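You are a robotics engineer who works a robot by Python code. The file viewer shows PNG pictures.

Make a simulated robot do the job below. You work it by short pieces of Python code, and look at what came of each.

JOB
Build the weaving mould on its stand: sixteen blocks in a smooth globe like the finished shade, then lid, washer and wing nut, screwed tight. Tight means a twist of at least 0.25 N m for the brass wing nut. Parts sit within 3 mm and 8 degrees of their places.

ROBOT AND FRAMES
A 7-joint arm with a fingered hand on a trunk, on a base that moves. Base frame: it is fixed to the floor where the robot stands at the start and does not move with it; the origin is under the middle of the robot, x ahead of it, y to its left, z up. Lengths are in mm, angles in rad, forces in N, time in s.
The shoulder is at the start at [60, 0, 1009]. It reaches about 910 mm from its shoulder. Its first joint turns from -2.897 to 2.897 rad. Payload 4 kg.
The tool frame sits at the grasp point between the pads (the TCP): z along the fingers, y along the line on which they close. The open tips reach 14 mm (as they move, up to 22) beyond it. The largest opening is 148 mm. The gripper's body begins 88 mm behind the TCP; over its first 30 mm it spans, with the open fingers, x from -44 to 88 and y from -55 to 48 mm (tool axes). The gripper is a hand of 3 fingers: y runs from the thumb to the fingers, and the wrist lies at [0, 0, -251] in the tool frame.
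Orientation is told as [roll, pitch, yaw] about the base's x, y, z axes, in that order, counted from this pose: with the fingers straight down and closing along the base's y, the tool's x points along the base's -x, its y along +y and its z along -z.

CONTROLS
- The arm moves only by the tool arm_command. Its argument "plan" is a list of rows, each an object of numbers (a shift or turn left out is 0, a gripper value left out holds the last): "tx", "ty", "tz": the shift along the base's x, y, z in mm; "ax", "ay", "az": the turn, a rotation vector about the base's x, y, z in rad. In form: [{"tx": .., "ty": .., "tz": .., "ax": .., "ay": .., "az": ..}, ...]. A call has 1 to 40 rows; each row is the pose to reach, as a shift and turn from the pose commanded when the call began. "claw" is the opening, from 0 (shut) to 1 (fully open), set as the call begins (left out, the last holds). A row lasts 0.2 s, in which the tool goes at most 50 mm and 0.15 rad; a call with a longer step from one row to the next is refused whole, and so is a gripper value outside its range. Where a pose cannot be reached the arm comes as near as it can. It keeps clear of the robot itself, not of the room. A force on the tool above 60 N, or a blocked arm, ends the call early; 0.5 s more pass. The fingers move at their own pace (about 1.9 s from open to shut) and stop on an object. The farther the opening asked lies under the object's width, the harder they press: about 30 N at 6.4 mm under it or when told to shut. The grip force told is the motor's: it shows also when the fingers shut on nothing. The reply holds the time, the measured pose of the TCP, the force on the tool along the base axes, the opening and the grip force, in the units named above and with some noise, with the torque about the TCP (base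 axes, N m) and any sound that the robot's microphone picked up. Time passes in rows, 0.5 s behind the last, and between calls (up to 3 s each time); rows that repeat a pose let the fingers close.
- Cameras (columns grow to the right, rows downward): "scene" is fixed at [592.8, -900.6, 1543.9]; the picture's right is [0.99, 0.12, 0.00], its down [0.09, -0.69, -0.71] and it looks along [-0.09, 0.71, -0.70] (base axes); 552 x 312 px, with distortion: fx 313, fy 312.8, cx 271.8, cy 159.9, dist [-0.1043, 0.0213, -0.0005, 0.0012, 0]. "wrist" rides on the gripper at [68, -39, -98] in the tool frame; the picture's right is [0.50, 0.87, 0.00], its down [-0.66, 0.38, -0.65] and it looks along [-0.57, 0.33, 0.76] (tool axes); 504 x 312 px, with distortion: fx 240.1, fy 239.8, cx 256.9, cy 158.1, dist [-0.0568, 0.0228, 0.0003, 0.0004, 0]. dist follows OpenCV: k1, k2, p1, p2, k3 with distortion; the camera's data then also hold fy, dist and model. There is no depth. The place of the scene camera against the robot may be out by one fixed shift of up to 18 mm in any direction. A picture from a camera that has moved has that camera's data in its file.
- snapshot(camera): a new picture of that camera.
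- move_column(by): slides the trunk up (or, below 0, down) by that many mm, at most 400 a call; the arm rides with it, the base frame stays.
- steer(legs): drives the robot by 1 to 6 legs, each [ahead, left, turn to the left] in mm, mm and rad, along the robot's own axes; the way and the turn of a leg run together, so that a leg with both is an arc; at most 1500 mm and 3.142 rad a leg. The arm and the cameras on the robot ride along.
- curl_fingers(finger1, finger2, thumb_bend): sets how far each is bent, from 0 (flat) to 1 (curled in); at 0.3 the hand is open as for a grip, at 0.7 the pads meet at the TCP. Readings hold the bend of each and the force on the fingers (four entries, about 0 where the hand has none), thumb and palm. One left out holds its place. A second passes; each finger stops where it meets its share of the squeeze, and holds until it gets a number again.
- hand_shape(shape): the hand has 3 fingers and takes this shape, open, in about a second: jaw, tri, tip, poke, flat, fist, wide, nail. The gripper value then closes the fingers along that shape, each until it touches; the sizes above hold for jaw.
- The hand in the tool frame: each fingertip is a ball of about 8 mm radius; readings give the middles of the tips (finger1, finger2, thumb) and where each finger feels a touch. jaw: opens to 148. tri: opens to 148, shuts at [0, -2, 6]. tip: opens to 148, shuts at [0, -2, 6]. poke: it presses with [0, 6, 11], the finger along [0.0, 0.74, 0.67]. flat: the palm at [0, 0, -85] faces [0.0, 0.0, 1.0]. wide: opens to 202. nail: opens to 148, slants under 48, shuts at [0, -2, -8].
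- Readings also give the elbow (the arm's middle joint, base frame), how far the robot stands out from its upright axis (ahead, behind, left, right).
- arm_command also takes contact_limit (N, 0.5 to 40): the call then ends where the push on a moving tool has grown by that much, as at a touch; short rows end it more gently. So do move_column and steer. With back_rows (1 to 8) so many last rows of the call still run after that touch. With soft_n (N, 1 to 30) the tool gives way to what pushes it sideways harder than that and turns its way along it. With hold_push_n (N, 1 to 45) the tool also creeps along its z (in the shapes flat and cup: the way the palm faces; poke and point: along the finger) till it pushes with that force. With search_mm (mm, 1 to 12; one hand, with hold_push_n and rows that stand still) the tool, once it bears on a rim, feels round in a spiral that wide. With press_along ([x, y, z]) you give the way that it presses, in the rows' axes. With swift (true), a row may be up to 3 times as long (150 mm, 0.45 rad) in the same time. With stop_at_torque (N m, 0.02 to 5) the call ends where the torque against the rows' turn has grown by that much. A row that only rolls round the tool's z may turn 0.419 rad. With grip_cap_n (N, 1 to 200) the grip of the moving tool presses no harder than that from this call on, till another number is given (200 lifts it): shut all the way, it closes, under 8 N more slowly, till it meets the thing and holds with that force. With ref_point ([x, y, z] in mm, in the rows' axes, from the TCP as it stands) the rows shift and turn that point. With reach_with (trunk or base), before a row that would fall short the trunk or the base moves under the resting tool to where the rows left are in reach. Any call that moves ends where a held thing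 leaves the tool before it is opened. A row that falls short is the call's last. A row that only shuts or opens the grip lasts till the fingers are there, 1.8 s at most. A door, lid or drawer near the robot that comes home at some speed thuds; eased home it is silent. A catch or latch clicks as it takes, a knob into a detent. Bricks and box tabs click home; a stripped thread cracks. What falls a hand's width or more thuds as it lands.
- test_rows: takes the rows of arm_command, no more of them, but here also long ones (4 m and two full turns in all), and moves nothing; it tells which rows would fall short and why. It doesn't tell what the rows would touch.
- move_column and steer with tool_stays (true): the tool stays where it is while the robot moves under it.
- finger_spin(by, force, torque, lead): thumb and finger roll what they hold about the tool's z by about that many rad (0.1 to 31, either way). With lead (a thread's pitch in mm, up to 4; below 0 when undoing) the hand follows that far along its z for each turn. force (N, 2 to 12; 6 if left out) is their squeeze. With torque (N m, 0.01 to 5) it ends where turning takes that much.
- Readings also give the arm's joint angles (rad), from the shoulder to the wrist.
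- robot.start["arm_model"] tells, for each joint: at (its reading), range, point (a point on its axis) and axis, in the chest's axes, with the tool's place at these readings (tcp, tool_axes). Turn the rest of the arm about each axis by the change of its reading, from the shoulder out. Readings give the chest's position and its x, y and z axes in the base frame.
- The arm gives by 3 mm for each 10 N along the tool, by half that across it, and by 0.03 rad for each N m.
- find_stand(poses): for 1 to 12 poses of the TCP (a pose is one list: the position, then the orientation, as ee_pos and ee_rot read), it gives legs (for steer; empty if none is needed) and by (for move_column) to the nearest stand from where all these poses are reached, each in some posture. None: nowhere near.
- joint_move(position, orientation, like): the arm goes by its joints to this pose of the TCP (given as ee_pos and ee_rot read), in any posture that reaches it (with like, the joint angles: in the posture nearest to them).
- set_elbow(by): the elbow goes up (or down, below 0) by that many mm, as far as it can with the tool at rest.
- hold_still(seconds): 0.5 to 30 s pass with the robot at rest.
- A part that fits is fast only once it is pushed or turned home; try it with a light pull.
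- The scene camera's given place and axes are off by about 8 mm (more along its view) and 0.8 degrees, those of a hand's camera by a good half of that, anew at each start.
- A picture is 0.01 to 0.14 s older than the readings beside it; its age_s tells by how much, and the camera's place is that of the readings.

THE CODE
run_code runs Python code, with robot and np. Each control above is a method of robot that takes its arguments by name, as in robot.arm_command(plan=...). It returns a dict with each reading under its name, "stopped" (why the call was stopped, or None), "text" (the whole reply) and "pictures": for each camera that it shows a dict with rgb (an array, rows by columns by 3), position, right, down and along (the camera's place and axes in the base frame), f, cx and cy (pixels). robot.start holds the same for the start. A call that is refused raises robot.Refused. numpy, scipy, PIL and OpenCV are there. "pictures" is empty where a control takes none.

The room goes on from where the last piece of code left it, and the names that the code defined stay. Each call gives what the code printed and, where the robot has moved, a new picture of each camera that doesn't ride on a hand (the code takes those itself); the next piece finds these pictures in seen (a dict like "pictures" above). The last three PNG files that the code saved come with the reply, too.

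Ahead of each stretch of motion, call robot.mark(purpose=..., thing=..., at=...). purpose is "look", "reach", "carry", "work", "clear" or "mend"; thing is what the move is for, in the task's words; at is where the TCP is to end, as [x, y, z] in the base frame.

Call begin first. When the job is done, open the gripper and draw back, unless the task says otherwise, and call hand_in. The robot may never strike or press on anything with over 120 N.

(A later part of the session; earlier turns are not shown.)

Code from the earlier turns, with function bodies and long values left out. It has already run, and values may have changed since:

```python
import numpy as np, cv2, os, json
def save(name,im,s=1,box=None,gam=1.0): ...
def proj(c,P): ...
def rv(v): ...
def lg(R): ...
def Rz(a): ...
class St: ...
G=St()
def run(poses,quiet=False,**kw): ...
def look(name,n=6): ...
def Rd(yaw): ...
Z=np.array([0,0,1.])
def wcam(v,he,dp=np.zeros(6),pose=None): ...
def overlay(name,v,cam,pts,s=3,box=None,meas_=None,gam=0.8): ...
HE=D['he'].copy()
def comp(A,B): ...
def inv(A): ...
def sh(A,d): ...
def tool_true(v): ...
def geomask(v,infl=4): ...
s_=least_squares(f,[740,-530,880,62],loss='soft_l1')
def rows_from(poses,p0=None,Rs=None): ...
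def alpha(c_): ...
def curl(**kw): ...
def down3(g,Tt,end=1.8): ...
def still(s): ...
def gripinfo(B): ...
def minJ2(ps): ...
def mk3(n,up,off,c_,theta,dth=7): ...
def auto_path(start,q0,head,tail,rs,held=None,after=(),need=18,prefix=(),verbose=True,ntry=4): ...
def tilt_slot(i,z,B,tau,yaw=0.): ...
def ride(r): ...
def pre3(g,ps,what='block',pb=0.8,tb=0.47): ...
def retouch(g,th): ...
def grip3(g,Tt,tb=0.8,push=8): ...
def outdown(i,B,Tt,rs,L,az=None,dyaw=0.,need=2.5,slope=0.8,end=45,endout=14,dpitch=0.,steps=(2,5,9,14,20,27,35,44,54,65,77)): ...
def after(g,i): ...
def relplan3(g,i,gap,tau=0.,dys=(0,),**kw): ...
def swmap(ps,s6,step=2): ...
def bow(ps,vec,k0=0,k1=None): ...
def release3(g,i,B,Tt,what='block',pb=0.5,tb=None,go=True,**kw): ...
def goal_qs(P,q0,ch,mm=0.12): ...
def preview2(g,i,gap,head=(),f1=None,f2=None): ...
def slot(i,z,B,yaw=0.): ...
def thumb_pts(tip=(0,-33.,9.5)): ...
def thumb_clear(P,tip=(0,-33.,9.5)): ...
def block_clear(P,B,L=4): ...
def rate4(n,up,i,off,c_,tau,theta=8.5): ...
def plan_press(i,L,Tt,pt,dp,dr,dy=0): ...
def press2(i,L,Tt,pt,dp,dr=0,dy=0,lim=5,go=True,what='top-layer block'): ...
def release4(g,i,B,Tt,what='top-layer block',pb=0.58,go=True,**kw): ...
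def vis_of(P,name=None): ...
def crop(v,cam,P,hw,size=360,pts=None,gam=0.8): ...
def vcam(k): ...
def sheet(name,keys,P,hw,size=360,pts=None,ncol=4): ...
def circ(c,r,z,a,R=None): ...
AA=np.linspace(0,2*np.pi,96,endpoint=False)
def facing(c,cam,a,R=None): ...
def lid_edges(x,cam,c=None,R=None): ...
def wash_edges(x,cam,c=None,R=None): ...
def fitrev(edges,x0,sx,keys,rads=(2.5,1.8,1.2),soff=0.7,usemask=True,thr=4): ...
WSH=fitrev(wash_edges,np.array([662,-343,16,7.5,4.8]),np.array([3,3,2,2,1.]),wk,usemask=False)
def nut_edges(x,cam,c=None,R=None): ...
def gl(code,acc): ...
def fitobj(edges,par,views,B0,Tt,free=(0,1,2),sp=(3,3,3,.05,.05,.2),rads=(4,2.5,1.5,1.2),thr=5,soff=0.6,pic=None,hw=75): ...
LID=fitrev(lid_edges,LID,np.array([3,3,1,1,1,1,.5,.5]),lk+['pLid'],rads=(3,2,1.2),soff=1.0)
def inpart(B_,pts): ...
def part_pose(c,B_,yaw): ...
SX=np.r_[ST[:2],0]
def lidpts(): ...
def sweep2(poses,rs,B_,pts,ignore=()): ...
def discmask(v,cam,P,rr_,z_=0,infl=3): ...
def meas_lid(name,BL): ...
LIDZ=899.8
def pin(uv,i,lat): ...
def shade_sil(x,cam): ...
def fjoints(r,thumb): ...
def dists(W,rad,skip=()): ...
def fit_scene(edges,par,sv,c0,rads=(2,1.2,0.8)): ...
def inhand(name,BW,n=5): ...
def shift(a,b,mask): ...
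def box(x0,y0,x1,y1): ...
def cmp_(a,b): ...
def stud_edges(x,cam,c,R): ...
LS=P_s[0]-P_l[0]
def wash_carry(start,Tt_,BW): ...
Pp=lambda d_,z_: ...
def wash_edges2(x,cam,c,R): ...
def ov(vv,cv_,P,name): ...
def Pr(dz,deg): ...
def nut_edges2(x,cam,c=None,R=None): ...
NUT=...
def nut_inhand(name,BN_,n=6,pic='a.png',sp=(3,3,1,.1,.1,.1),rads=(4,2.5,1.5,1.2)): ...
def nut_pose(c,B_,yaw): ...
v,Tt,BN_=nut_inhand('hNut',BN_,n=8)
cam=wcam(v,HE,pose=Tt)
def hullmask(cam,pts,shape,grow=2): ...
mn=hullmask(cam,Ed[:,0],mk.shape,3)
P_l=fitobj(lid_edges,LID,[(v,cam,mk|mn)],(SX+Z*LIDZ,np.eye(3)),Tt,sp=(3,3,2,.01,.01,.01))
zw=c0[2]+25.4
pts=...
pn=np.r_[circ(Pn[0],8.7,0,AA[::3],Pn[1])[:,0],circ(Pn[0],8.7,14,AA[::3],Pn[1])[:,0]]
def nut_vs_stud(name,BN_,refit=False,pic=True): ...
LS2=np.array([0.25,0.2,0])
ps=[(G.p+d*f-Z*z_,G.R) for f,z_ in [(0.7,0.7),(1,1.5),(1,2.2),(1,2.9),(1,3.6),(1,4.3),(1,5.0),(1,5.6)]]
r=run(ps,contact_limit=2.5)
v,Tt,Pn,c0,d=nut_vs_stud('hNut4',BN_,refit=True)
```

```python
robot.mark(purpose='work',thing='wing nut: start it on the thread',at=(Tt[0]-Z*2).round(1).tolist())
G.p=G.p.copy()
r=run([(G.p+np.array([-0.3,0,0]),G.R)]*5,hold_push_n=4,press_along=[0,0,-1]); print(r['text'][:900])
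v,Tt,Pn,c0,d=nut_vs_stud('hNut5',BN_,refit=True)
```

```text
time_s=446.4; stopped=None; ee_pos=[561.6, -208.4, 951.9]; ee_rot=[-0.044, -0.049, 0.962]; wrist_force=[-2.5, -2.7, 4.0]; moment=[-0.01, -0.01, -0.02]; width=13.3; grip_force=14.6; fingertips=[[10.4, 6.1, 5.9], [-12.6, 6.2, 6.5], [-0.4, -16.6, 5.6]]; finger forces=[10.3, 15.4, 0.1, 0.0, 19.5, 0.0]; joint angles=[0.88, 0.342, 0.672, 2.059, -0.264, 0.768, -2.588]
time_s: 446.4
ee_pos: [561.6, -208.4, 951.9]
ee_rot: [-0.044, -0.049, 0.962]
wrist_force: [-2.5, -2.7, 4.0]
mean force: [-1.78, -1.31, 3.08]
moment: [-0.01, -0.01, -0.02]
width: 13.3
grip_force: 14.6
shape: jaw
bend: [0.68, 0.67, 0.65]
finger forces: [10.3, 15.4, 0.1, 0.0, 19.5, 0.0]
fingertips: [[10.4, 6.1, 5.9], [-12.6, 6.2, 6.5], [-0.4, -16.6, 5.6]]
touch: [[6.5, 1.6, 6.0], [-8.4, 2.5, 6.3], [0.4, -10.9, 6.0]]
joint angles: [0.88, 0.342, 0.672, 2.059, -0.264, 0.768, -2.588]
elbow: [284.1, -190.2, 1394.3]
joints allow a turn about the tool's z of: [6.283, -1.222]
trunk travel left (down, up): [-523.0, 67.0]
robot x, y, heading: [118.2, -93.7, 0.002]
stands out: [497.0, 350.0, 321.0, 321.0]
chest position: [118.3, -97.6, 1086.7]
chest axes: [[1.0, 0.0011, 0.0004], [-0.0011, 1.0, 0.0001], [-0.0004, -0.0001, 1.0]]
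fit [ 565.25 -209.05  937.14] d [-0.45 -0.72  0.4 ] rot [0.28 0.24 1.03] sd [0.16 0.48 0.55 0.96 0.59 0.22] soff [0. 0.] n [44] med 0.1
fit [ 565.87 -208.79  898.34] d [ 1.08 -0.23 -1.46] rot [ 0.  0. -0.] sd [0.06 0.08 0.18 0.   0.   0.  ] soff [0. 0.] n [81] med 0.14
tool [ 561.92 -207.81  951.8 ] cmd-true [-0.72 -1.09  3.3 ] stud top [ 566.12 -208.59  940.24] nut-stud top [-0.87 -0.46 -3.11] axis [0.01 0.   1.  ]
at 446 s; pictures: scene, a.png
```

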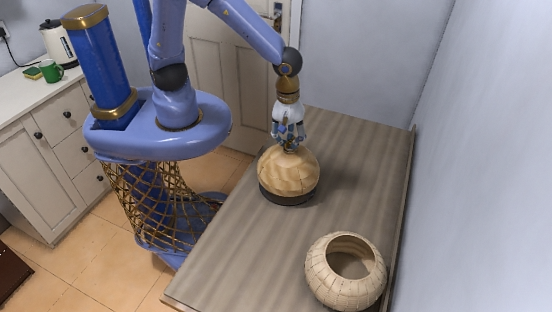

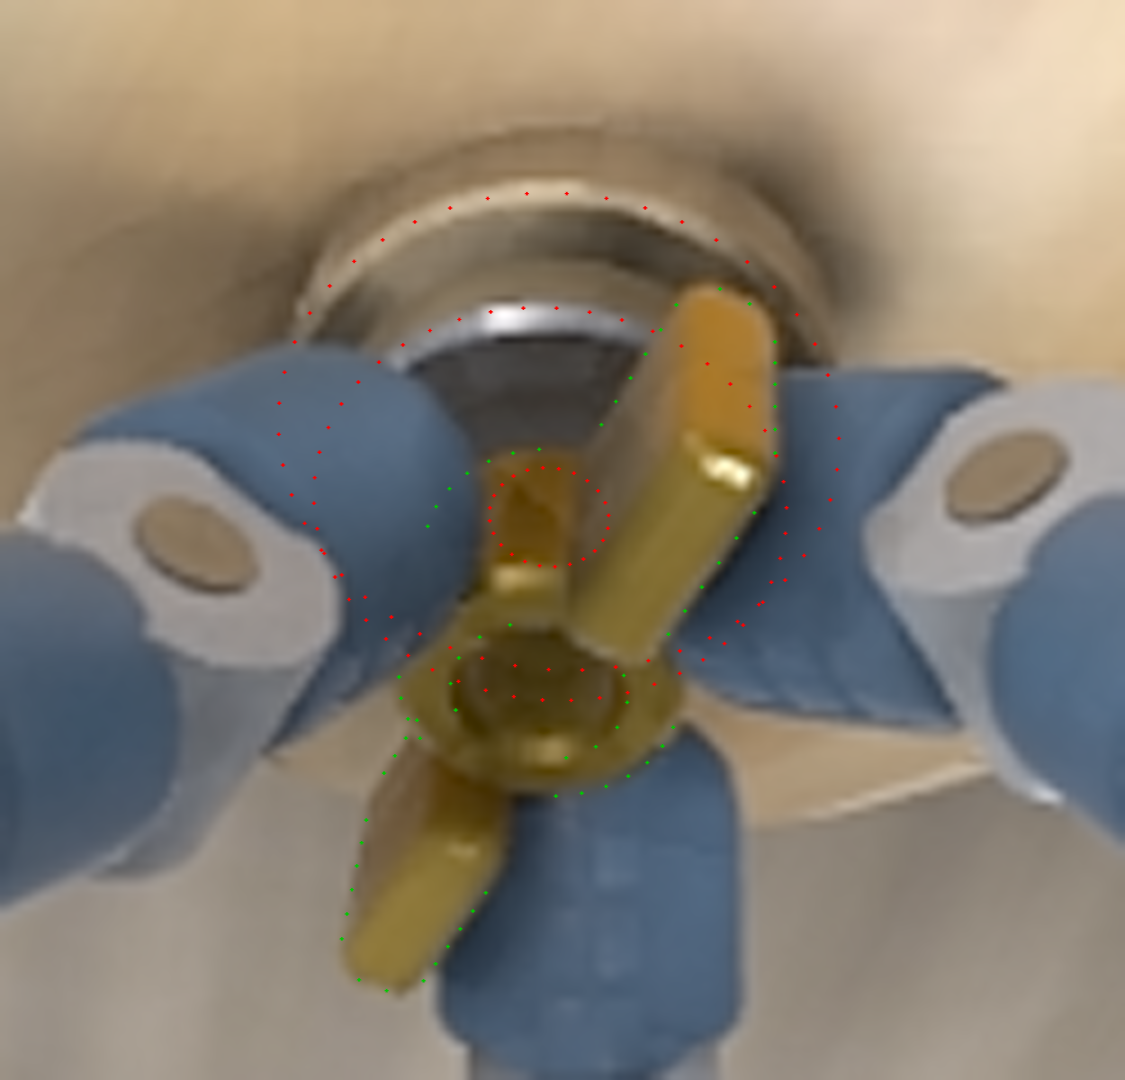

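```python
G.p=Tt[0]+np.array([-0.5,-0.9,-1.0])
def turn_rows(a_tot,dvec,step=0.148,dz=0.0,d0=np.zeros(3),ease=True):
    n=int(np.ceil(abs(a_tot)/step+(1 if ease else 0))); sp=np.ones(n)
    if ease: sp[0]=0.5; sp[-1]=0.5
    s=np.cumsum(sp)/sp.sum(); dv=np.r_[dvec[:2],0]
    return [(G.p-dv+Rz(-a_tot*f)@dv+d0*min(1,(i+1)/2)-Z*dz*f,Rz(-a_tot*f)@G.R) for i,f in enumerate(s)]
dvec=Tt[0]-Pn[0]; print(dvec)
ps=turn_rows(5.236,dvec); print(len(ps)); print(robot.test_rows(plan=rows_from(ps))['text'][:400])
ps=turn_rows(2.094,dvec,d0=np.array([-0.2,-0.2,0]))
robot.mark(purpose='work',thing='wing nut: turn it clockwise onto the thread',at=ps[-1][0].round(1).tolist())
r=run(ps,hold_push_n=4,press_along=[0,0,-1],stop_at_torque=0.12); print(r['text'][:300])
v,Tt,Pn,c0,d=nut_vs_stud('hNut6',BN_,refit=True); print('nut yaw',np.degrees(np.arctan2(Pn[1][1,0],Pn[1][0,0])))
```

```text
[-3.33  1.24 14.67]
37
every row is in reach
fingertips at the last pose, as now bent (base frame): [[562.0, -222.0, 945.0], [552.0, -202.0, 946.0], [578.0, -203.0, 946.0]]
time_s=450.1; stopped=None; ee_pos=[568.0, -207.3, 952.7]; ee_rot=[-0.047, -0.049, -1.132]; wrist_force=[-1.9, 2.8, 2.9]; moment=[0.0, -0.02, 0.05]; width=12.7; grip_force=15.1; fingertips=[[10.9, 5.4, 6.5], [-10.8, 6.3, 5.7], [-0.4, -16.6, 5.6]]; finger forces=[9.4, 15.7, 0.0, 0.0, 19.8, 0.1]; joint angles=[0.4, 0.335, 0.197, 1.984, -0.178, 0.843, -0.529]
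time_s: 450.1
ee_pos: [568.0, -207.3, 952.7]
ee_rot: [-0.047, -0.049, -1.132]
wrist_force: [-1.9, 2.8, 2.9]
moment: [0.0, -0.02, 0.05]
width: 12.7
grip_force: 15.1
shape: jaw
bend: [0.68, 0.67, 0.65]
finger forces: [9.4, 15.7, 0.0, 0.0, 19.8, 0.1]
fingertips: [[10.9, 5.4, 6.5], [-10.8, 6.3, 5.7], [-
fit [ 564.57 -209.04  937.61] d [-0.62  0.93 -0.1 ] rot [1.19 0.39 3.34] sd [0.35 0.44 0.58 0.95 0.85 0.36] soff [0. 0.] n [32] med 0.08
fit [ 564.96 -208.94  899.51] d [ 0.17 -0.37 -0.29] rot [0. 0. 0.] sd [0.06 0.07 0.17 0.   0.   0.  ] soff [0. 0.] n [79] med 0.13
tool [ 567.57 -206.91  952.78] cmd-true [-0.28 -0.97 -1.97] stud top [ 565.21 -208.74  941.41] nut-stud top [-0.64 -0.31 -3.79] axis [ 0.01 -0.03  1.  ]
nut yaw 119.68290971992879
at 450 s; pictures: scene, a.png
```

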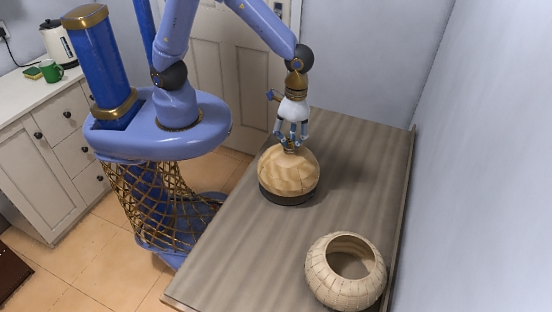

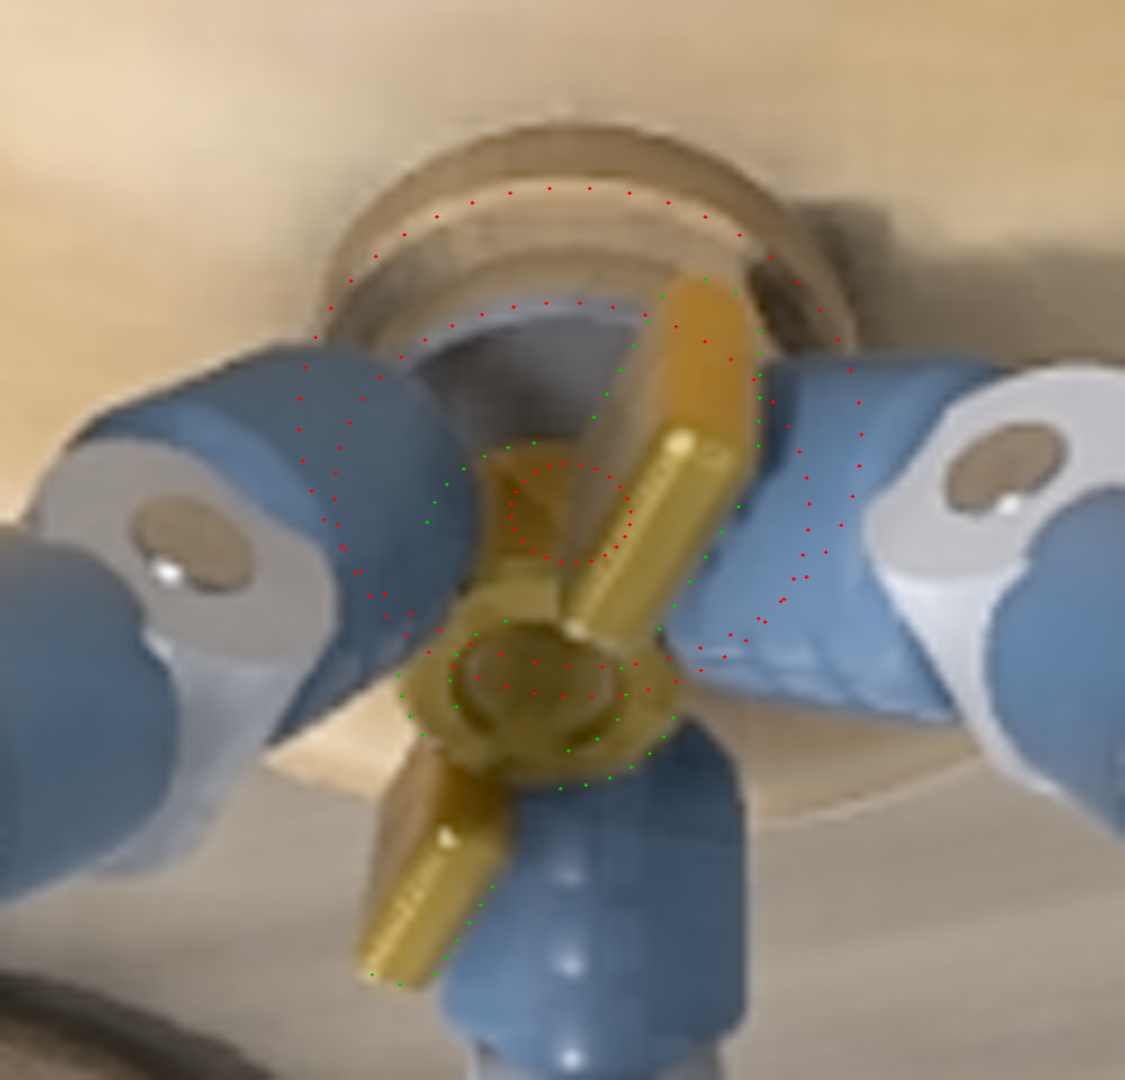

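```python
G.p=Tt[0]+np.array([-0.3,-0.9,-1.0])
dvec=Tt[0]-np.r_[(Pn[0][:2]+c0[:2])/2,Pn[0][2]]; print(dvec)
ps=turn_rows(3.14,dvec,d0=np.array([-0.2,0.3,0]))
robot.mark(purpose='work',thing='wing nut: turn it clockwise onto the thread',at=ps[-1][0].round(1).tolist())
r=run(ps,hold_push_n=4,press_along=[0,0,-1],stop_at_torque=0.15); print(r['text'][:900])
v,Tt,Pn,c0,d=nut_vs_stud('hNut7',BN_,refit=True); print('nut yaw',np.degrees(np.arctan2(Pn[1][1,0],Pn[1][0,0])))
```

```text
[ 2.68  1.98 15.16]
time_s=455.1; stopped=None; ee_pos=[561.8, -212.0, 951.8]; ee_rot=[-0.048, -0.042, 2.009]; wrist_force=[0.8, -2.7, 3.4]; moment=[-0.01, 0.0, 0.02]; width=13.4; grip_force=14.7; fingertips=[[11.2, 6.2, 5.3], [-10.8, 6.3, 5.7], [0.0, -15.6, 5.9]]; finger forces=[10.2, 17.3, 0.1, 0.1, 20.2, 0.0]; joint angles=[-0.012, 0.337, -0.396, 2.011, 0.262, 0.833, 2.162]
time_s: 455.1
ee_pos: [561.8, -212.0, 951.8]
ee_rot: [-0.048, -0.042, 2.009]
wrist_force: [0.8, -2.7, 3.4]
moment: [-0.01, 0.0, 0.02]
width: 13.4
grip_force: 14.7
shape: jaw
bend: [0.68, 0.67, 0.65]
finger forces: [10.2, 17.3, 0.1, 0.1, 20.2, 0.0]
fingertips: [[11.2, 6.2, 5.3], [-10.8, 6.3, 5.7], [0.0, -15.6, 5.9]]
touch: [[6.0, 2.7, 5.9], [-8.1, 2.5, 6.2], [0.4, -12.0, 4.5]]
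joint angles: [-0.012, 0.337, -0.396, 2.011, 0.262, 0.833, 2.162]
elbow: [320.6, -108.4, 1393.5]
joints allow a turn about the tool's z of: [1.571, -6.283]
trunk travel left (down, up): [-523.0, 67.0]
robot x, y, heading: [118.2, -93.7, 0.002]
stands out: [533.0, 350.0, 321.0, 321.0]
chest position: [118.8, -97.6, 1086.7]
chest axes: [[1.0, 0.0011, 0.0], [-0.0011, 1.0, 0.0001], [0.0, -0.0001, 1.0]]
fit [ 564.96 -209.44  936.58] d [ 0.38 -1.06  0.54] rot [0.46 0.84 2.27] sd [0.37 0.4  0.54 0.87 1.03 0.35] soff [0. 0.] n [33] med 0.08
fit [ 565.35 -209.27  899.19] d [ 0.56 -0.7  -0.61] rot [-0.  0. -0.] sd [0.08 0.07 0.19 0.   0.   0.  ] soff [0. 0.] n [76] med 0.15
tool [ 562.14 -211.34  951.11] cmd-true [-0.42 -0.13  0.66] stud top [ 565.6  -209.07  941.09] nut-stud top [-0.64 -0.37 -4.51] axis [0.01 0.   1.  ]
nut yaw -61.427380918946234
at 455 s; pictures: scene, a.png
```

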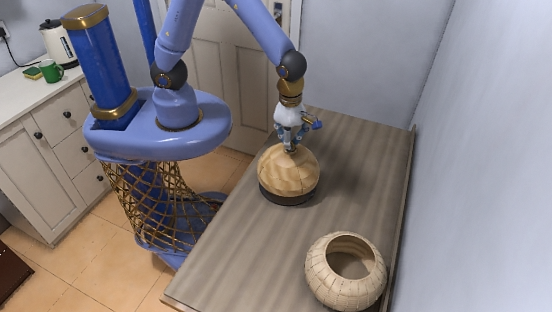

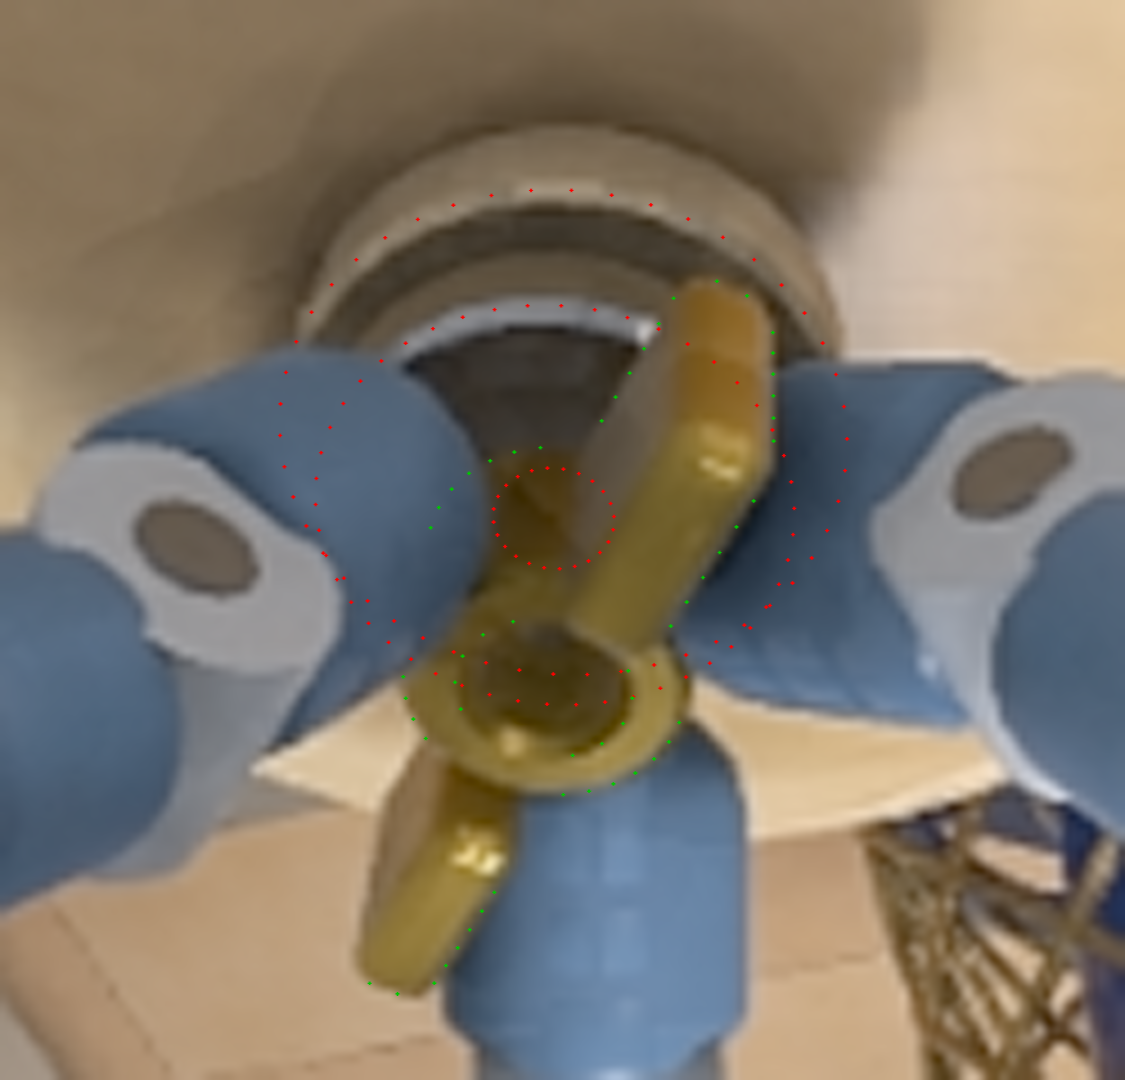

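```python
G.p=Tt[0]+np.array([-0.4,-0.3,-1.0])
dvec=Tt[0]-np.r_[(Pn[0][:2]+c0[:2])/2,Pn[0][2]]; print(dvec)
ps=turn_rows(np.radians(40),dvec,dz=-0.7)
ps+=[sh(ps[-1],[0,0,z_]) for z_ in (1.0,1.9,2.3,2.3,2.3)]
robot.mark(purpose='work',thing='wing nut: turn on, then a light pull to check the thread',at=ps[-1][0].round(1).tolist())
r=run(ps); print(r['text'][:900])
v,Tt,Pn,c0,d=nut_vs_stud('hNut8',BN_,refit=True); print('nut yaw',np.degrees(np.arctan2(Pn[1][1,0],Pn[1][0,0])))
```

```text
[-3.14 -2.09 14.53]
time_s=457.3; stopped=None; ee_pos=[560.8, -209.0, 952.4]; ee_rot=[-0.047, -0.048, 1.307]; wrist_force=[-0.2, -3.2, -4.2]; moment=[-0.03, 0.03, 0.05]; width=13.3; grip_force=15.0; fingertips=[[11.2, 6.2, 5.3], [-11.3, 6.8, 5.9], [0.0, -15.6, 5.9]]; finger forces=[9.5, 16.1, 0.0, 0.1, 19.2, 0.0]; joint angles=[-0.159, 0.326, -0.546, 2.051, 0.311, 0.791, 2.829]
time_s: 457.3
ee_pos: [560.8, -209.0, 952.4]
ee_rot: [-0.047, -0.048, 1.307]
wrist_force: [-0.2, -3.2, -4.2]
mean force: [0.38, -3.14, -4.54]
moment: [-0.03, 0.03, 0.05]
width: 13.3
grip_force: 15.0
shape: jaw
bend: [0.68, 0.67, 0.65]
finger forces: [9.5, 16.1, 0.0, 0.1, 19.2, 0.0]
fingertips: [[11.2, 6.2, 5.3], [-11.3, 6.8, 5.9], [0.0, -15.6, 5.9]]
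touch: [[6.5, 3.6, 5.3], [-7.6, 2.8, 5.9], [-0.6, -12.0, 5.4]]
joint angles: [-0.159, 0.326, -0.546, 2.051, 0.311, 0.791, 2.829]
elbow: [314.1, -93.8, 1397.6]
joints allow a turn about the tool's z of: [0.873, -6.283]
trunk travel left (down, up): [-523.0, 67.0]
robot x, y, heading: [118.2, -93.7, 0.002]
stands out: [503.0, 350.0, 321.0, 321.0]
chest position: [119.0, -97.9, 1086.7]
chest axes: [[1.0, 0.001, -0.0003], [-0.001, 1.0, 0.0003], [0.0003, -0.0003, 1.0]]
fit [ 564.09 -209.34  937.46] d [-0.48 -1.34  0.3 ] rot [0.65 0.16 2.84] sd [0.16 0.51 0.55 1.17 0.69 0.32] soff [0. 0.] n [34] med 0.07
fit [ 564.57 -208.82  899.61] d [-0.21 -0.25 -0.19] rot [ 0. -0.  0.] sd [0.07 0.08 0.21 0.   0.   0.  ] soff [0. 0.] n [78] med 0.14
tool [ 560.8  -208.77  952.23] cmd-true [ 0.33 -0.36  0.88] stud top [ 564.82 -208.62  941.51] nut-stud top [-0.73 -0.72 -4.05] axis [ 0. -0.  1.]
nut yaw -101.0349788434959
at 457 s; pictures: scene, a.png
```

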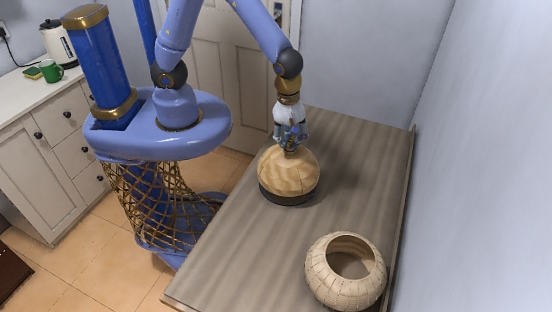

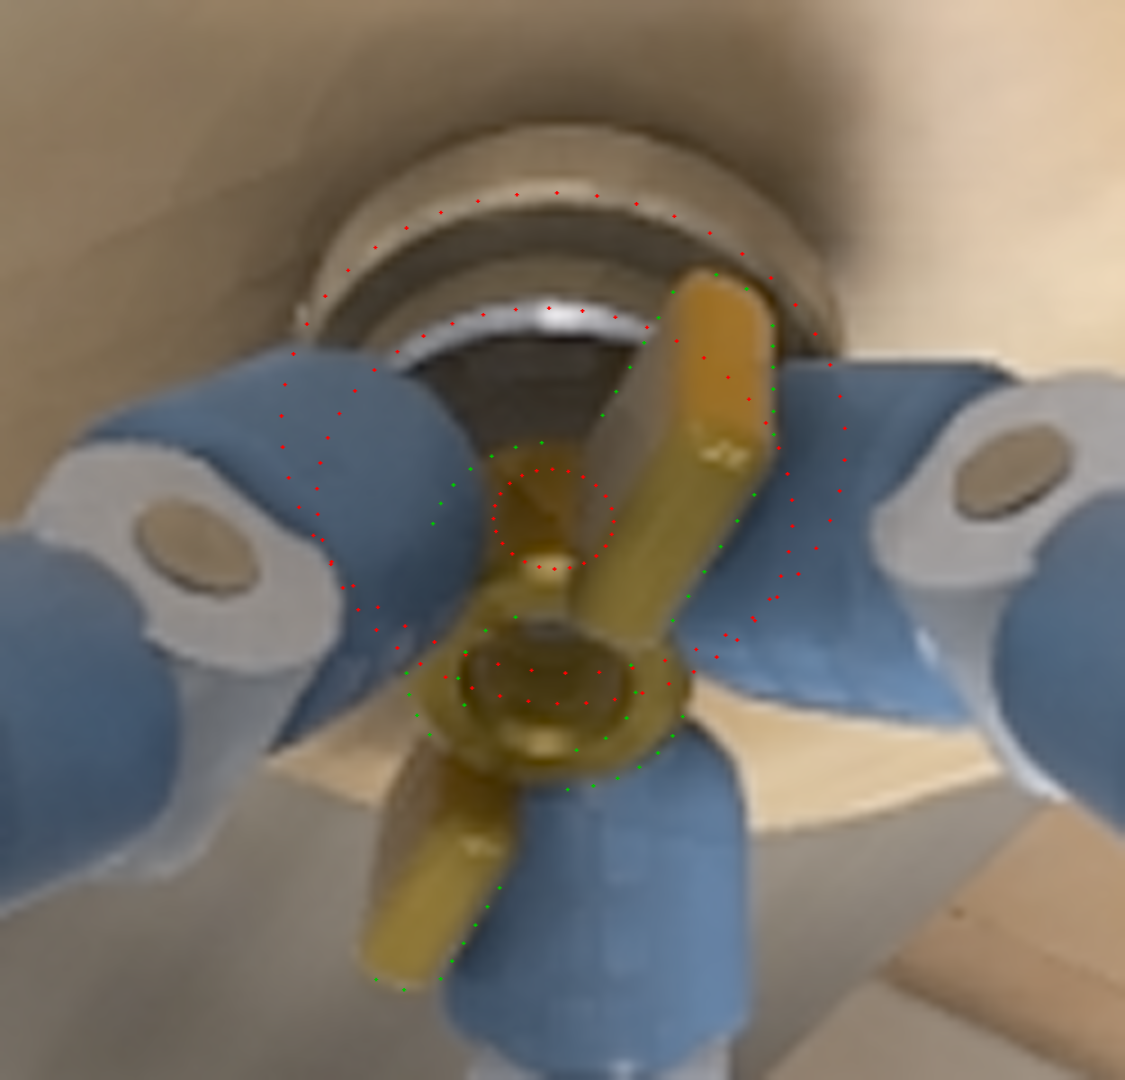

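```python
AXN=np.array([564.8,-209.2,0.])
G.p=np.array([560.75,-208.4,953.6])
psi0=np.degrees(G.r['ee_rot'][2]); print(psi0)
def roll_rows(P,a_tot,step=0.41,dz=0.0,ramp=(0.5,),end=(0.6,0.25)):
    n=max(0,int(np.ceil(abs(a_tot)/step-sum(ramp)-sum(end)))); sp=np.r_[ramp,np.ones(n),end]; s=np.cumsum(sp)/sp.sum()
    return [(P[0]-Z*dz*f,P[1]@Rz(a_tot*f)) for f in s]
P1=(AXN+Z*952.5,Rd(75)); dl=lg(P1[1]@G.R.T)
pre=[(G.p-Z*1.0,G.R)]+[(G.p-Z*1.0+(P1[0]-G.p+Z*1.0)*f,rv(dl*f)@G.R) for f in (0.15,0.6,1.0)]
ps=pre+roll_rows(P1,-2*np.pi); print(len(ps),np.degrees(dl))
print(robot.test_rows(plan=rows_from(ps))['text'][:400])
print(rows_from(ps)[2:8]); print(rows_from(ps)[-8:])
```

```text
74.8855838235986
21 [-2.07  3.15 -0.29]
every row is in reach
fingertips at the last pose, as now bent (base frame): [[557.0, -218.0, 946.0], [562.0, -196.0, 946.0], [581.0, -213.0, 946.0]]
[{'tx': 2.42999999999995, 'ty': -0.47999999999998977, 'tz': -1.0600000000000591, 'ax': -0.021662352089248528, 'ay': 0.03303797455702254, 'az': -0.0029858874252755613}, {'tx': 4.0499999999999545, 'ty': -0.799999999999983, 'tz': -1.1000000000000227, 'ax': -0.03610392014874756, 'ay': 0.05506329092837089, 'az': -0.00497647904212597}, {'tx': 4.0499999999999545, 'ty': -0.799999999999983, 'tz': -1.1000000000000227, 'ax': -0.041608989005324275, 'ay': 0.05117199277149064, 'az': 0.19961349357400246}, {'tx': 4.0499999999999545, 'ty': -0.799999999999983, 'tz': -1.1000000000000227, 'ax': -0.05185318994664564, 'ay': 0.04222770565195015, 'az': 0.6087909706516599}, {'tx': 4.0499999999999545, 'ty': -0.799999999999983, 'tz': -1.1000000000000227, 'ax': -0.06104341638050136, 'ay': 0.03168512564457197, 'az': 1.017960661327966}, {'tx': 4.0499999999999545, 'ty': -0.799999999999983, 'tz': -1.1000000000000227, 'ax': -0.06910535519928065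, 'ay': 0.019431907366306417, 'az': 1.4271162299125009}]
[{'tx': 4.0499999999999545, 'ty': -0.799999999999983, 'tz': -1.1000000000000227, 'ax': -0.07934056416751836, 'ay': -0.11186086319346074, 'az': 3.880793994650293}, {'tx': 4.0499999999999545, 'ty': -0.799999999999983, 'tz': -1.1000000000000227, 'ax': -0.06747282518046888, 'ay': -0.15428580773579267, 'az': 4.288958257810019}, {'tx': 4.0499999999999545, 'ty': -0.799999999999983, 'tz': -1.1000000000000227, 'ax': -0.044856234090081944, 'ay': -0.21295922006799256, 'az': 4.69618142269886}, {'tx': 4.0499999999999545, 'ty': -0.799999999999983, 'tz': -1.1000000000000227, 'ax': -0.0008916547506683217, 'ay': -0.3038680209525184, 'az': 5.100946734148381}, {'tx': 4.0499999999999545, 'ty': -0.799999999999983, 'tz': -1.1000000000000227, 'ax': 0.09751600075926696, 'ay': -0.47682423229394755, 'az': 5.496745713553883}, {'tx': 4.0499999999999545, 'ty': -0.799999999999983, 'tz': -1.1000000000000227, 'ax': 0.4318342876283773, 'ay': -1.0034482275378838, 'az': 5.82265932456044}, {'tx': 4.0499999999999545, 'ty': -0.799999999999983, 'tz': -1.1000000000000227, 'ax': 1.6266557794814422, 'ay': -2.7814056095550614, 'az': 5.246916520302511}, {'tx': 4.0499999999999545, 'ty': -0.799999999999983, 'tz': -1.1000000000000227, 'ax': 3.399315827855059, 'ay': -5.1844097708899985, 'az': 0.46855366135290666}]
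at 457 s; pictures: scene
```

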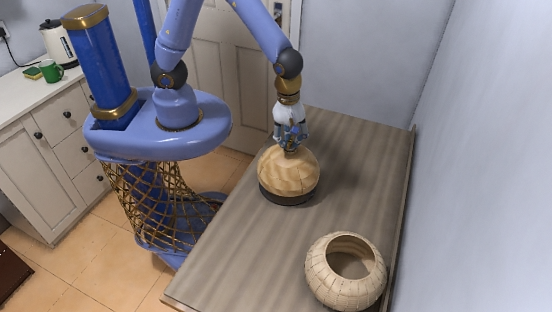

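```python
robot.mark(purpose='reach',thing='wing nut: open and wind the wrist back for the next stroke',at=P1[0].round(1).tolist())
pre=[(G.p-Z*1.0+(P1[0]-G.p+Z*1.0)*f,rv(dl*f)@G.R) for f in (0.0,0.4,1.0)]
r=run(pre,claw=0.38)
tips=np.array(r['fingertips']); print(np.hypot(tips[:,0],tips[:,1]))
if r['stopped'] is None and np.hypot(tips[:,0],tips[:,1]).min()>33:
    try: r=run(roll_rows(P1,-2*np.pi)); print(r['text'][:900])
    except robot.Refused as e: print('refused',e)
def nut_world(name,yaw,zb,pic=True,sp=(1.5,1.5,1.5,.01,.01,.25),rads=(5,3,2,1.5,1.2)):
    v=look(name,8); Tt=tool_true(v); cam=wcam(v,HE,pose=Tt); P0=(AXN+Z*zb,Rz(np.radians(yaw)))
    Ed,Vd=nut_edges2(NUT,cam,*P0); mn=hullmask(cam,Ed[:,0],v['rgb'].shape[:2],4)
    P_l=fitobj(lid_edges,LID,[(v,cam,geomask(v,2)|mn)],(SX+Z*LIDZ,np.eye(3)),Tt,sp=(3,3,2,.01,.01,.01))
    c0=P_l[0]+np.array([-0.35,-0.25,0]); P0=(np.r_[c0[:2],zb+c0[2]-899.3],P0[1])
    Pn=fitobj(nut_edges2,NUT,[(v,cam,geomask(v,-1.5))],P0,Tt,free=(0,1,2,5),sp=(0.3,0.3,1.5,.01,.01,.25),rads=rads)
    yw=np.degrees(np.arctan2(Pn[1][1,0],Pn[1][0,0])); Ed,Vd=nut_edges2(NUT,cam,*Pn)
    print('tool',Tt[0].round(2),'cmd-true',(G.p-Tt[0]).round(2),'nut',Pn[0].round(2),'yaw %.1f'%yw,'gap to washer %.2f'%(Pn[0][2]-c0[2]-33.5),'nut in tool',comp(inv(Tt),Pn)[0].round(2))
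    if pic:
        pts=np.r_[circ(c0,15.8,33.5,AA[::2])[:,0],circ(c0,19.5,25.4,AA[::2])[:,0]]
        overlay('a.png',v,cam,pts,8,(185,70,330,200),meas_=proj(cam,Ed[Vd,0]),gam=0.7)
    return v,Tt,Pn,c0,yw
v,Tt,Pn,c0,yw=nut_world('n1',-101,936.9)
```

```text
time_s=458.4; stopped=None; ee_pos=[565.3, -208.6, 952.0]; ee_rot=[-0.007, -0.002, 1.304]; wrist_force=[0.3, -0.2, 0.1]; moment=[0.01, -0.01, 0.01]; width=42.9; grip_force=0.1; fingertips=[[23.8, 13.0, 5.1], [-24.3, 13.7, 4.8], [0.3, -29.1, 6.3]]; finger forces=[0.1, 0.1, 0.0, 0.0, 0.1, 0.1]; joint angles=[-0.195, 0.365, -0.562, 2.0, 0.262, 0.841, 2.899]
[27.12 27.9  29.1 ]
fit [ 565.93 -208.59  899.2 ] d [ 1.14 -0.02 -0.6 ] rot [ 0.  0. -0.] sd [0.07 0.08 0.2  0.   0.   0.  ] soff [0. 0.] n [94] med 0.25
fit [ 565.49 -208.84  936.47] d [-0.09  0.   -0.34] rot [-0.    0.    0.37] sd [0.08 0.22 0.32 0.   0.   0.2 ] soff [0. 0.] n [57] med 0.13
tool [ 565.62 -207.81  951.66] cmd-true [-0.82 -1.39  0.84] nut [ 565.49 -208.84  936.47] yaw -100.6 gap to washer 3.76 nut in tool [ 1.03 -0.05 15.19]
at 458 s; pictures: scene, a.png
```

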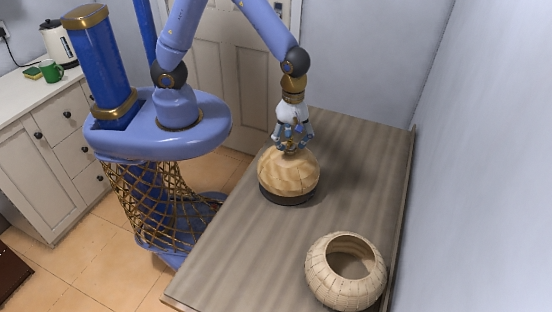

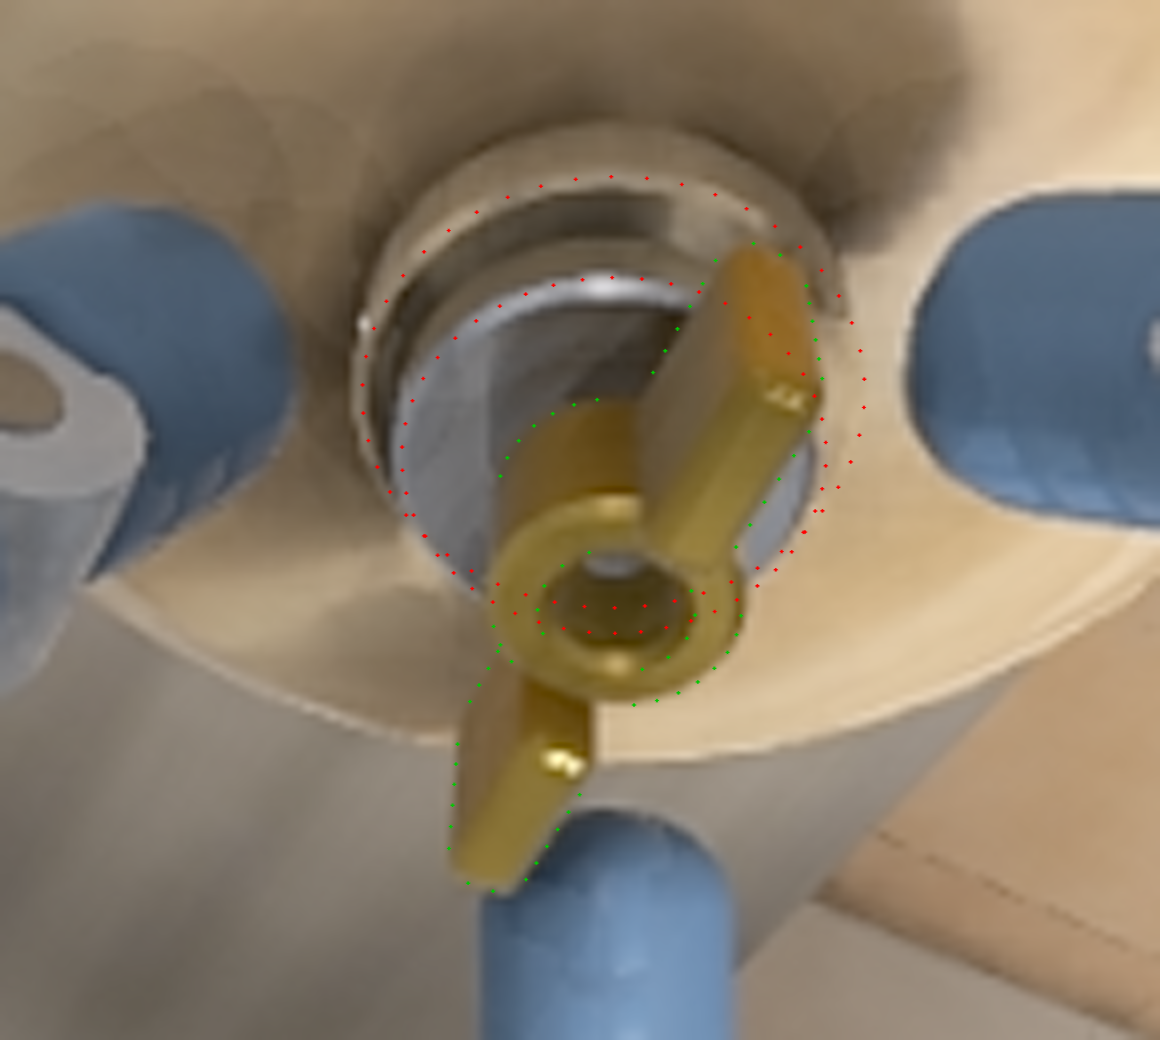

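```python
s_=robot.snapshot(camera='wrist'); tips=np.array(s_['fingertips']); print(np.hypot(tips[:,0],tips[:,1]),tips[:,2])
if np.hypot(tips[:,0],tips[:,1]).min()>33:
    try: r=run(roll_rows(P1,-2*np.pi)); print(r['text'][:900]); v,Tt,Pn,c0,yw=nut_world('n2',-101,936.6)
    except robot.Refused as e: print('refused',e)
```

```text
Traceback (most recent call last):
  File "code250", line 1, in <module>
    s_=robot.snapshot(camera='wrist'); tips=np.array(s_['fingertips']); print(np.hypot(tips[:,0],tips[:,1]),tips[:,2])
                                                     ~~^^^^^^^^^^^^^^
KeyError: 'fingertips'
at 458 s; pictures: none, as the robot has not moved
```

```python
try: r=run(roll_rows(P1,-2*np.pi)); print(r['text'][:900]); v,Tt,Pn,c0,yw=nut_world('n2',-101,936.6)
except robot.Refused as e: print('refused',e)
```

```text
time_s=462.3; stopped=None; ee_pos=[565.6, -208.7, 952.1]; ee_rot=[-0.004, 0.002, 1.309]; wrist_force=[-0.2, 0.4, -0.2]; moment=[0.0, 0.02, -0.02]; width=56.1; grip_force=0.0; fingertips=[[32.2, 17.6, 6.7], [-30.5, 18.2, 6.1], [0.2, -35.7, 5.9]]; finger forces=[0.0, 0.1, 0.0, 0.1, 0.0, 0.0]; joint angles=[0.836, 0.387, 0.663, 1.997, -0.316, 0.857, -2.878]
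time_s: 462.3
ee_pos: [565.6, -208.7, 952.1]
ee_rot: [-0.004, 0.002, 1.309]
wrist_force: [-0.2, 0.4, -0.2]
moment: [0.0, 0.02, -0.02]
width: 56.1
grip_force: 0.0
shape: jaw
bend: [0.55, 0.55, 0.55]
finger forces: [0.0, 0.1, 0.0, 0.1, 0.0, 0.0]
fingertips: [[32.2, 17.6, 6.7], [-30.5, 18.2, 6.1], [0.2, -35.7, 5.9]]
joint angles: [0.836, 0.387, 0.663, 1.997, -0.316, 0.857, -2.878]
elbow: [296.6, -194.4, 1391.7]
joints allow a turn about the tool's z of: [6.283, -0.698]
trunk travel left (down, up): [-523.0, 67.0]
robot x, y, heading: [118.2, -93.7, 0.002]
stands out: [522.0, 350.0, 321.0, 321.0]
chest position: [118.9, -97.5, 1086.3]
chest axes: [[1.0, 0.0011, -0.0002], [-0.0011, 1.0, 0.0], [0.0002, 0.0, 1.0]]
fit [ 565.28 -208.6   899.02] d [ 0.5  -0.03 -0.78] rot [-0.  0. -0.] sd [0.07 0.07 0.16 0.   0.   0.  ] soff [0. 0.] n [100] med 0.18
fit [ 564.81 -208.71  935.95] d [-0.13  0.13 -0.37] rot [-0.    0.    0.33] sd [0.08 0.21 0.3  0.   0.   0.18] soff [0. 0.] n [63] med 0.17
tool [ 565.22 -208.11  951.8 ] cmd-true [-0.42 -1.09  0.7 ] nut [ 564.81 -208.71  935.95] yaw -100.7 gap to washer 3.43 nut in tool [ 0.64  0.29 15.85]
at 462 s; pictures: scene, a.png
```

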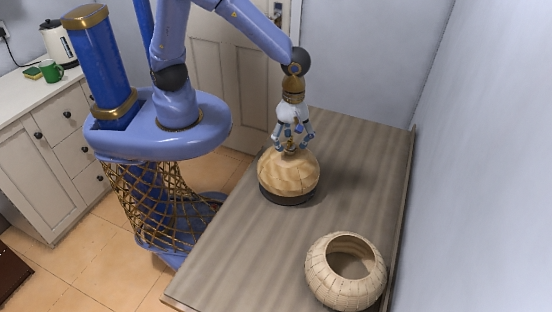

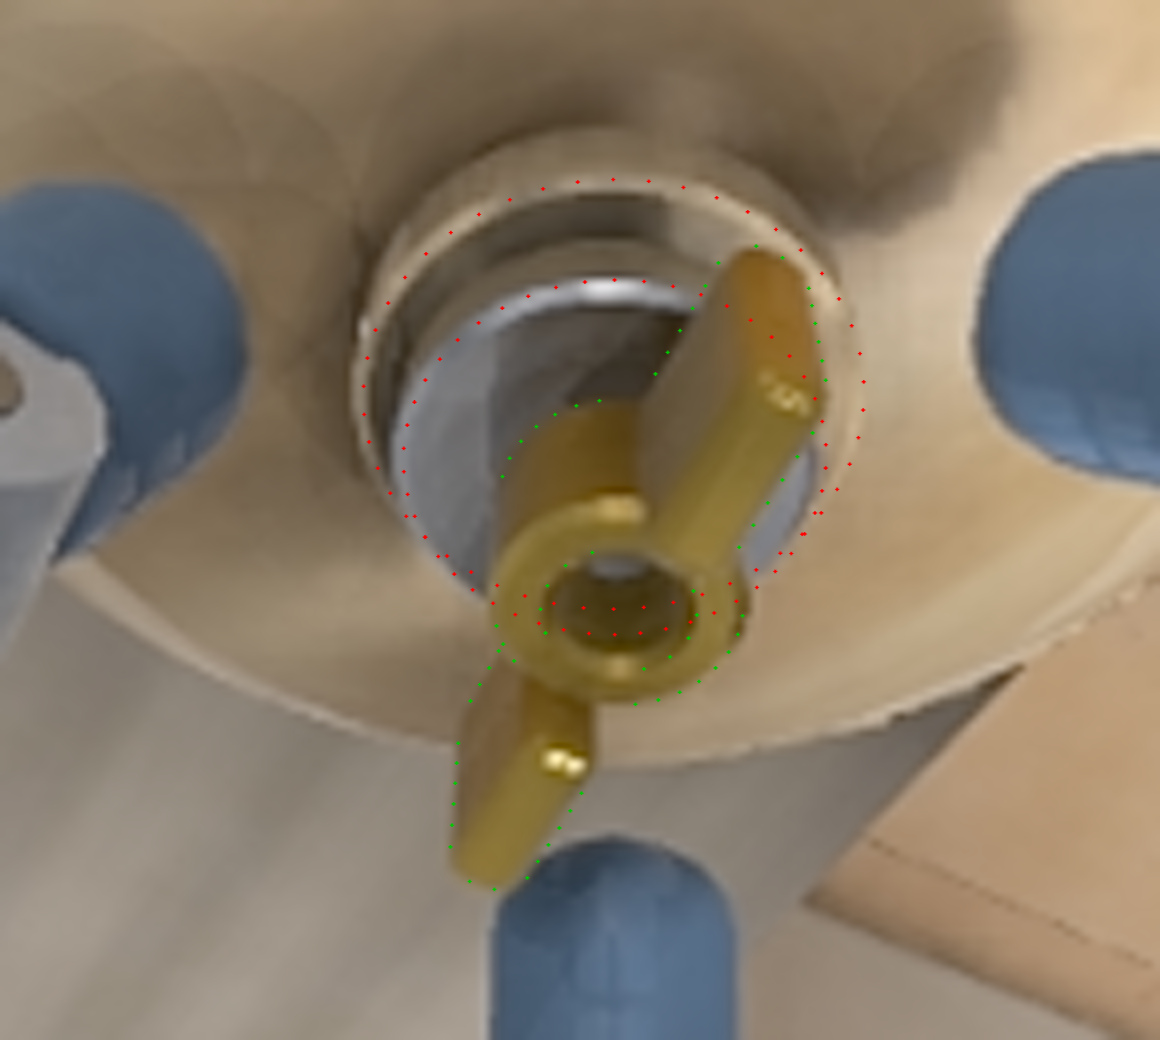

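```python
def stroke(P,a=2*np.pi,tq=0.15,cap=15,step=0.41):
    robot.mark(purpose='work',thing='wing nut: grip and screw it down clockwise',at=(P[0]-Z*1.2).round(1).tolist())
    try: r=run([P]+roll_rows(P,a,step=step,dz=1.25*a/2/np.pi),claw=0,grip_cap_n=cap,stop_at_torque=tq)
    except robot.Refused as e:
        print('refused',e); r=run([P]+roll_rows(P,a,step=step),claw=0,grip_cap_n=cap,stop_at_torque=tq)
    print(r['text'][:1000]); return r
r=stroke((G.p,G.R))
v,Tt,Pn,c0,yw=nut_world('n3',-101,935.0)
```

```text
time_s=467.9; stopped=None; ee_pos=[564.8, -207.5, 950.6]; ee_rot=[0.003, 0.0, 1.303]; wrist_force=[-3.8, 2.1, -0.1]; moment=[0.03, 0.0, 0.01]; width=12.9; grip_force=14.9; fingertips=[[12.1, 8.3, 5.2], [-7.9, 9.4, 6.8], [0.0, -15.1, 6.6]]; finger forces=[11.7, 17.0, 0.0, 0.0, 15.8, 0.1]; joint angles=[-0.202, 0.374, -0.569, 2.0, 0.267, 0.841, 2.897]
time_s: 467.9
ee_pos: [564.8, -207.5, 950.6]
ee_rot: [0.003, 0.0, 1.303]
wrist_force: [-3.8, 2.1, -0.1]
moment: [0.03, 0.0, 0.01]
width: 12.9
grip_force: 14.9
shape: jaw
bend: [0.67, 0.68, 0.66]
finger forces: [11.7, 17.0, 0.0, 0.0, 15.8, 0.1]
fingertips: [[12.1, 8.3, 5.2], [-7.9, 9.4, 6.8], [0.0, -15.1, 6.6]]
touch: [[8.3, 4.5, 5.0], [-6.1, 5.4, 6.5], [0.1, -9.9, 5.3]]
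joint angles: [-0.202, 0.374, -0.569, 2.0, 0.267, 0.841, 2.897]
elbow: [330.7, -86.0, 1390.5]
joints allow a turn about the tool's z of: [0.873, -6.283]
trunk travel left (down, up): [-523.0, 67.0]
robot x, y, heading: [118.2, -93.7, 0.002]
stands out: [507.0, 350.0, 321.0, 321.0]
chest position: [116.7, -96.2, 1088.4]
chest axes: [[1.0, 0.0012, 0.0001], [-0.0012, 1.0, -0.0003], [-0.0001, 0.0003, 1.0]]
fit [ 566.23 -208.23  899.51] d [ 1.44  0.34 -0.29] rot [ 0.  0. -0.] sd [0.08 0.08 0.24 0.   0.   0.  ] soff [0. 0.] n [67] med 0.15
fit [ 565.85 -208.31  935.13] d [-0.03  0.17 -0.07] rot [-0.   0.   7.2] sd [0.1  0.22 0.39 0.   0.   0.28] soff [0. 0.] n [35] med 0.14
tool [ 564.51 -206.44  950.08] cmd-true [ 0.29 -2.76  1.17] nut [ 565.85 -208.31  935.13] yaw -93.8 gap to washer 2.13 nut in tool [ 1.44 -1.82 14.94]
at 468 s; pictures: scene, a.png
```

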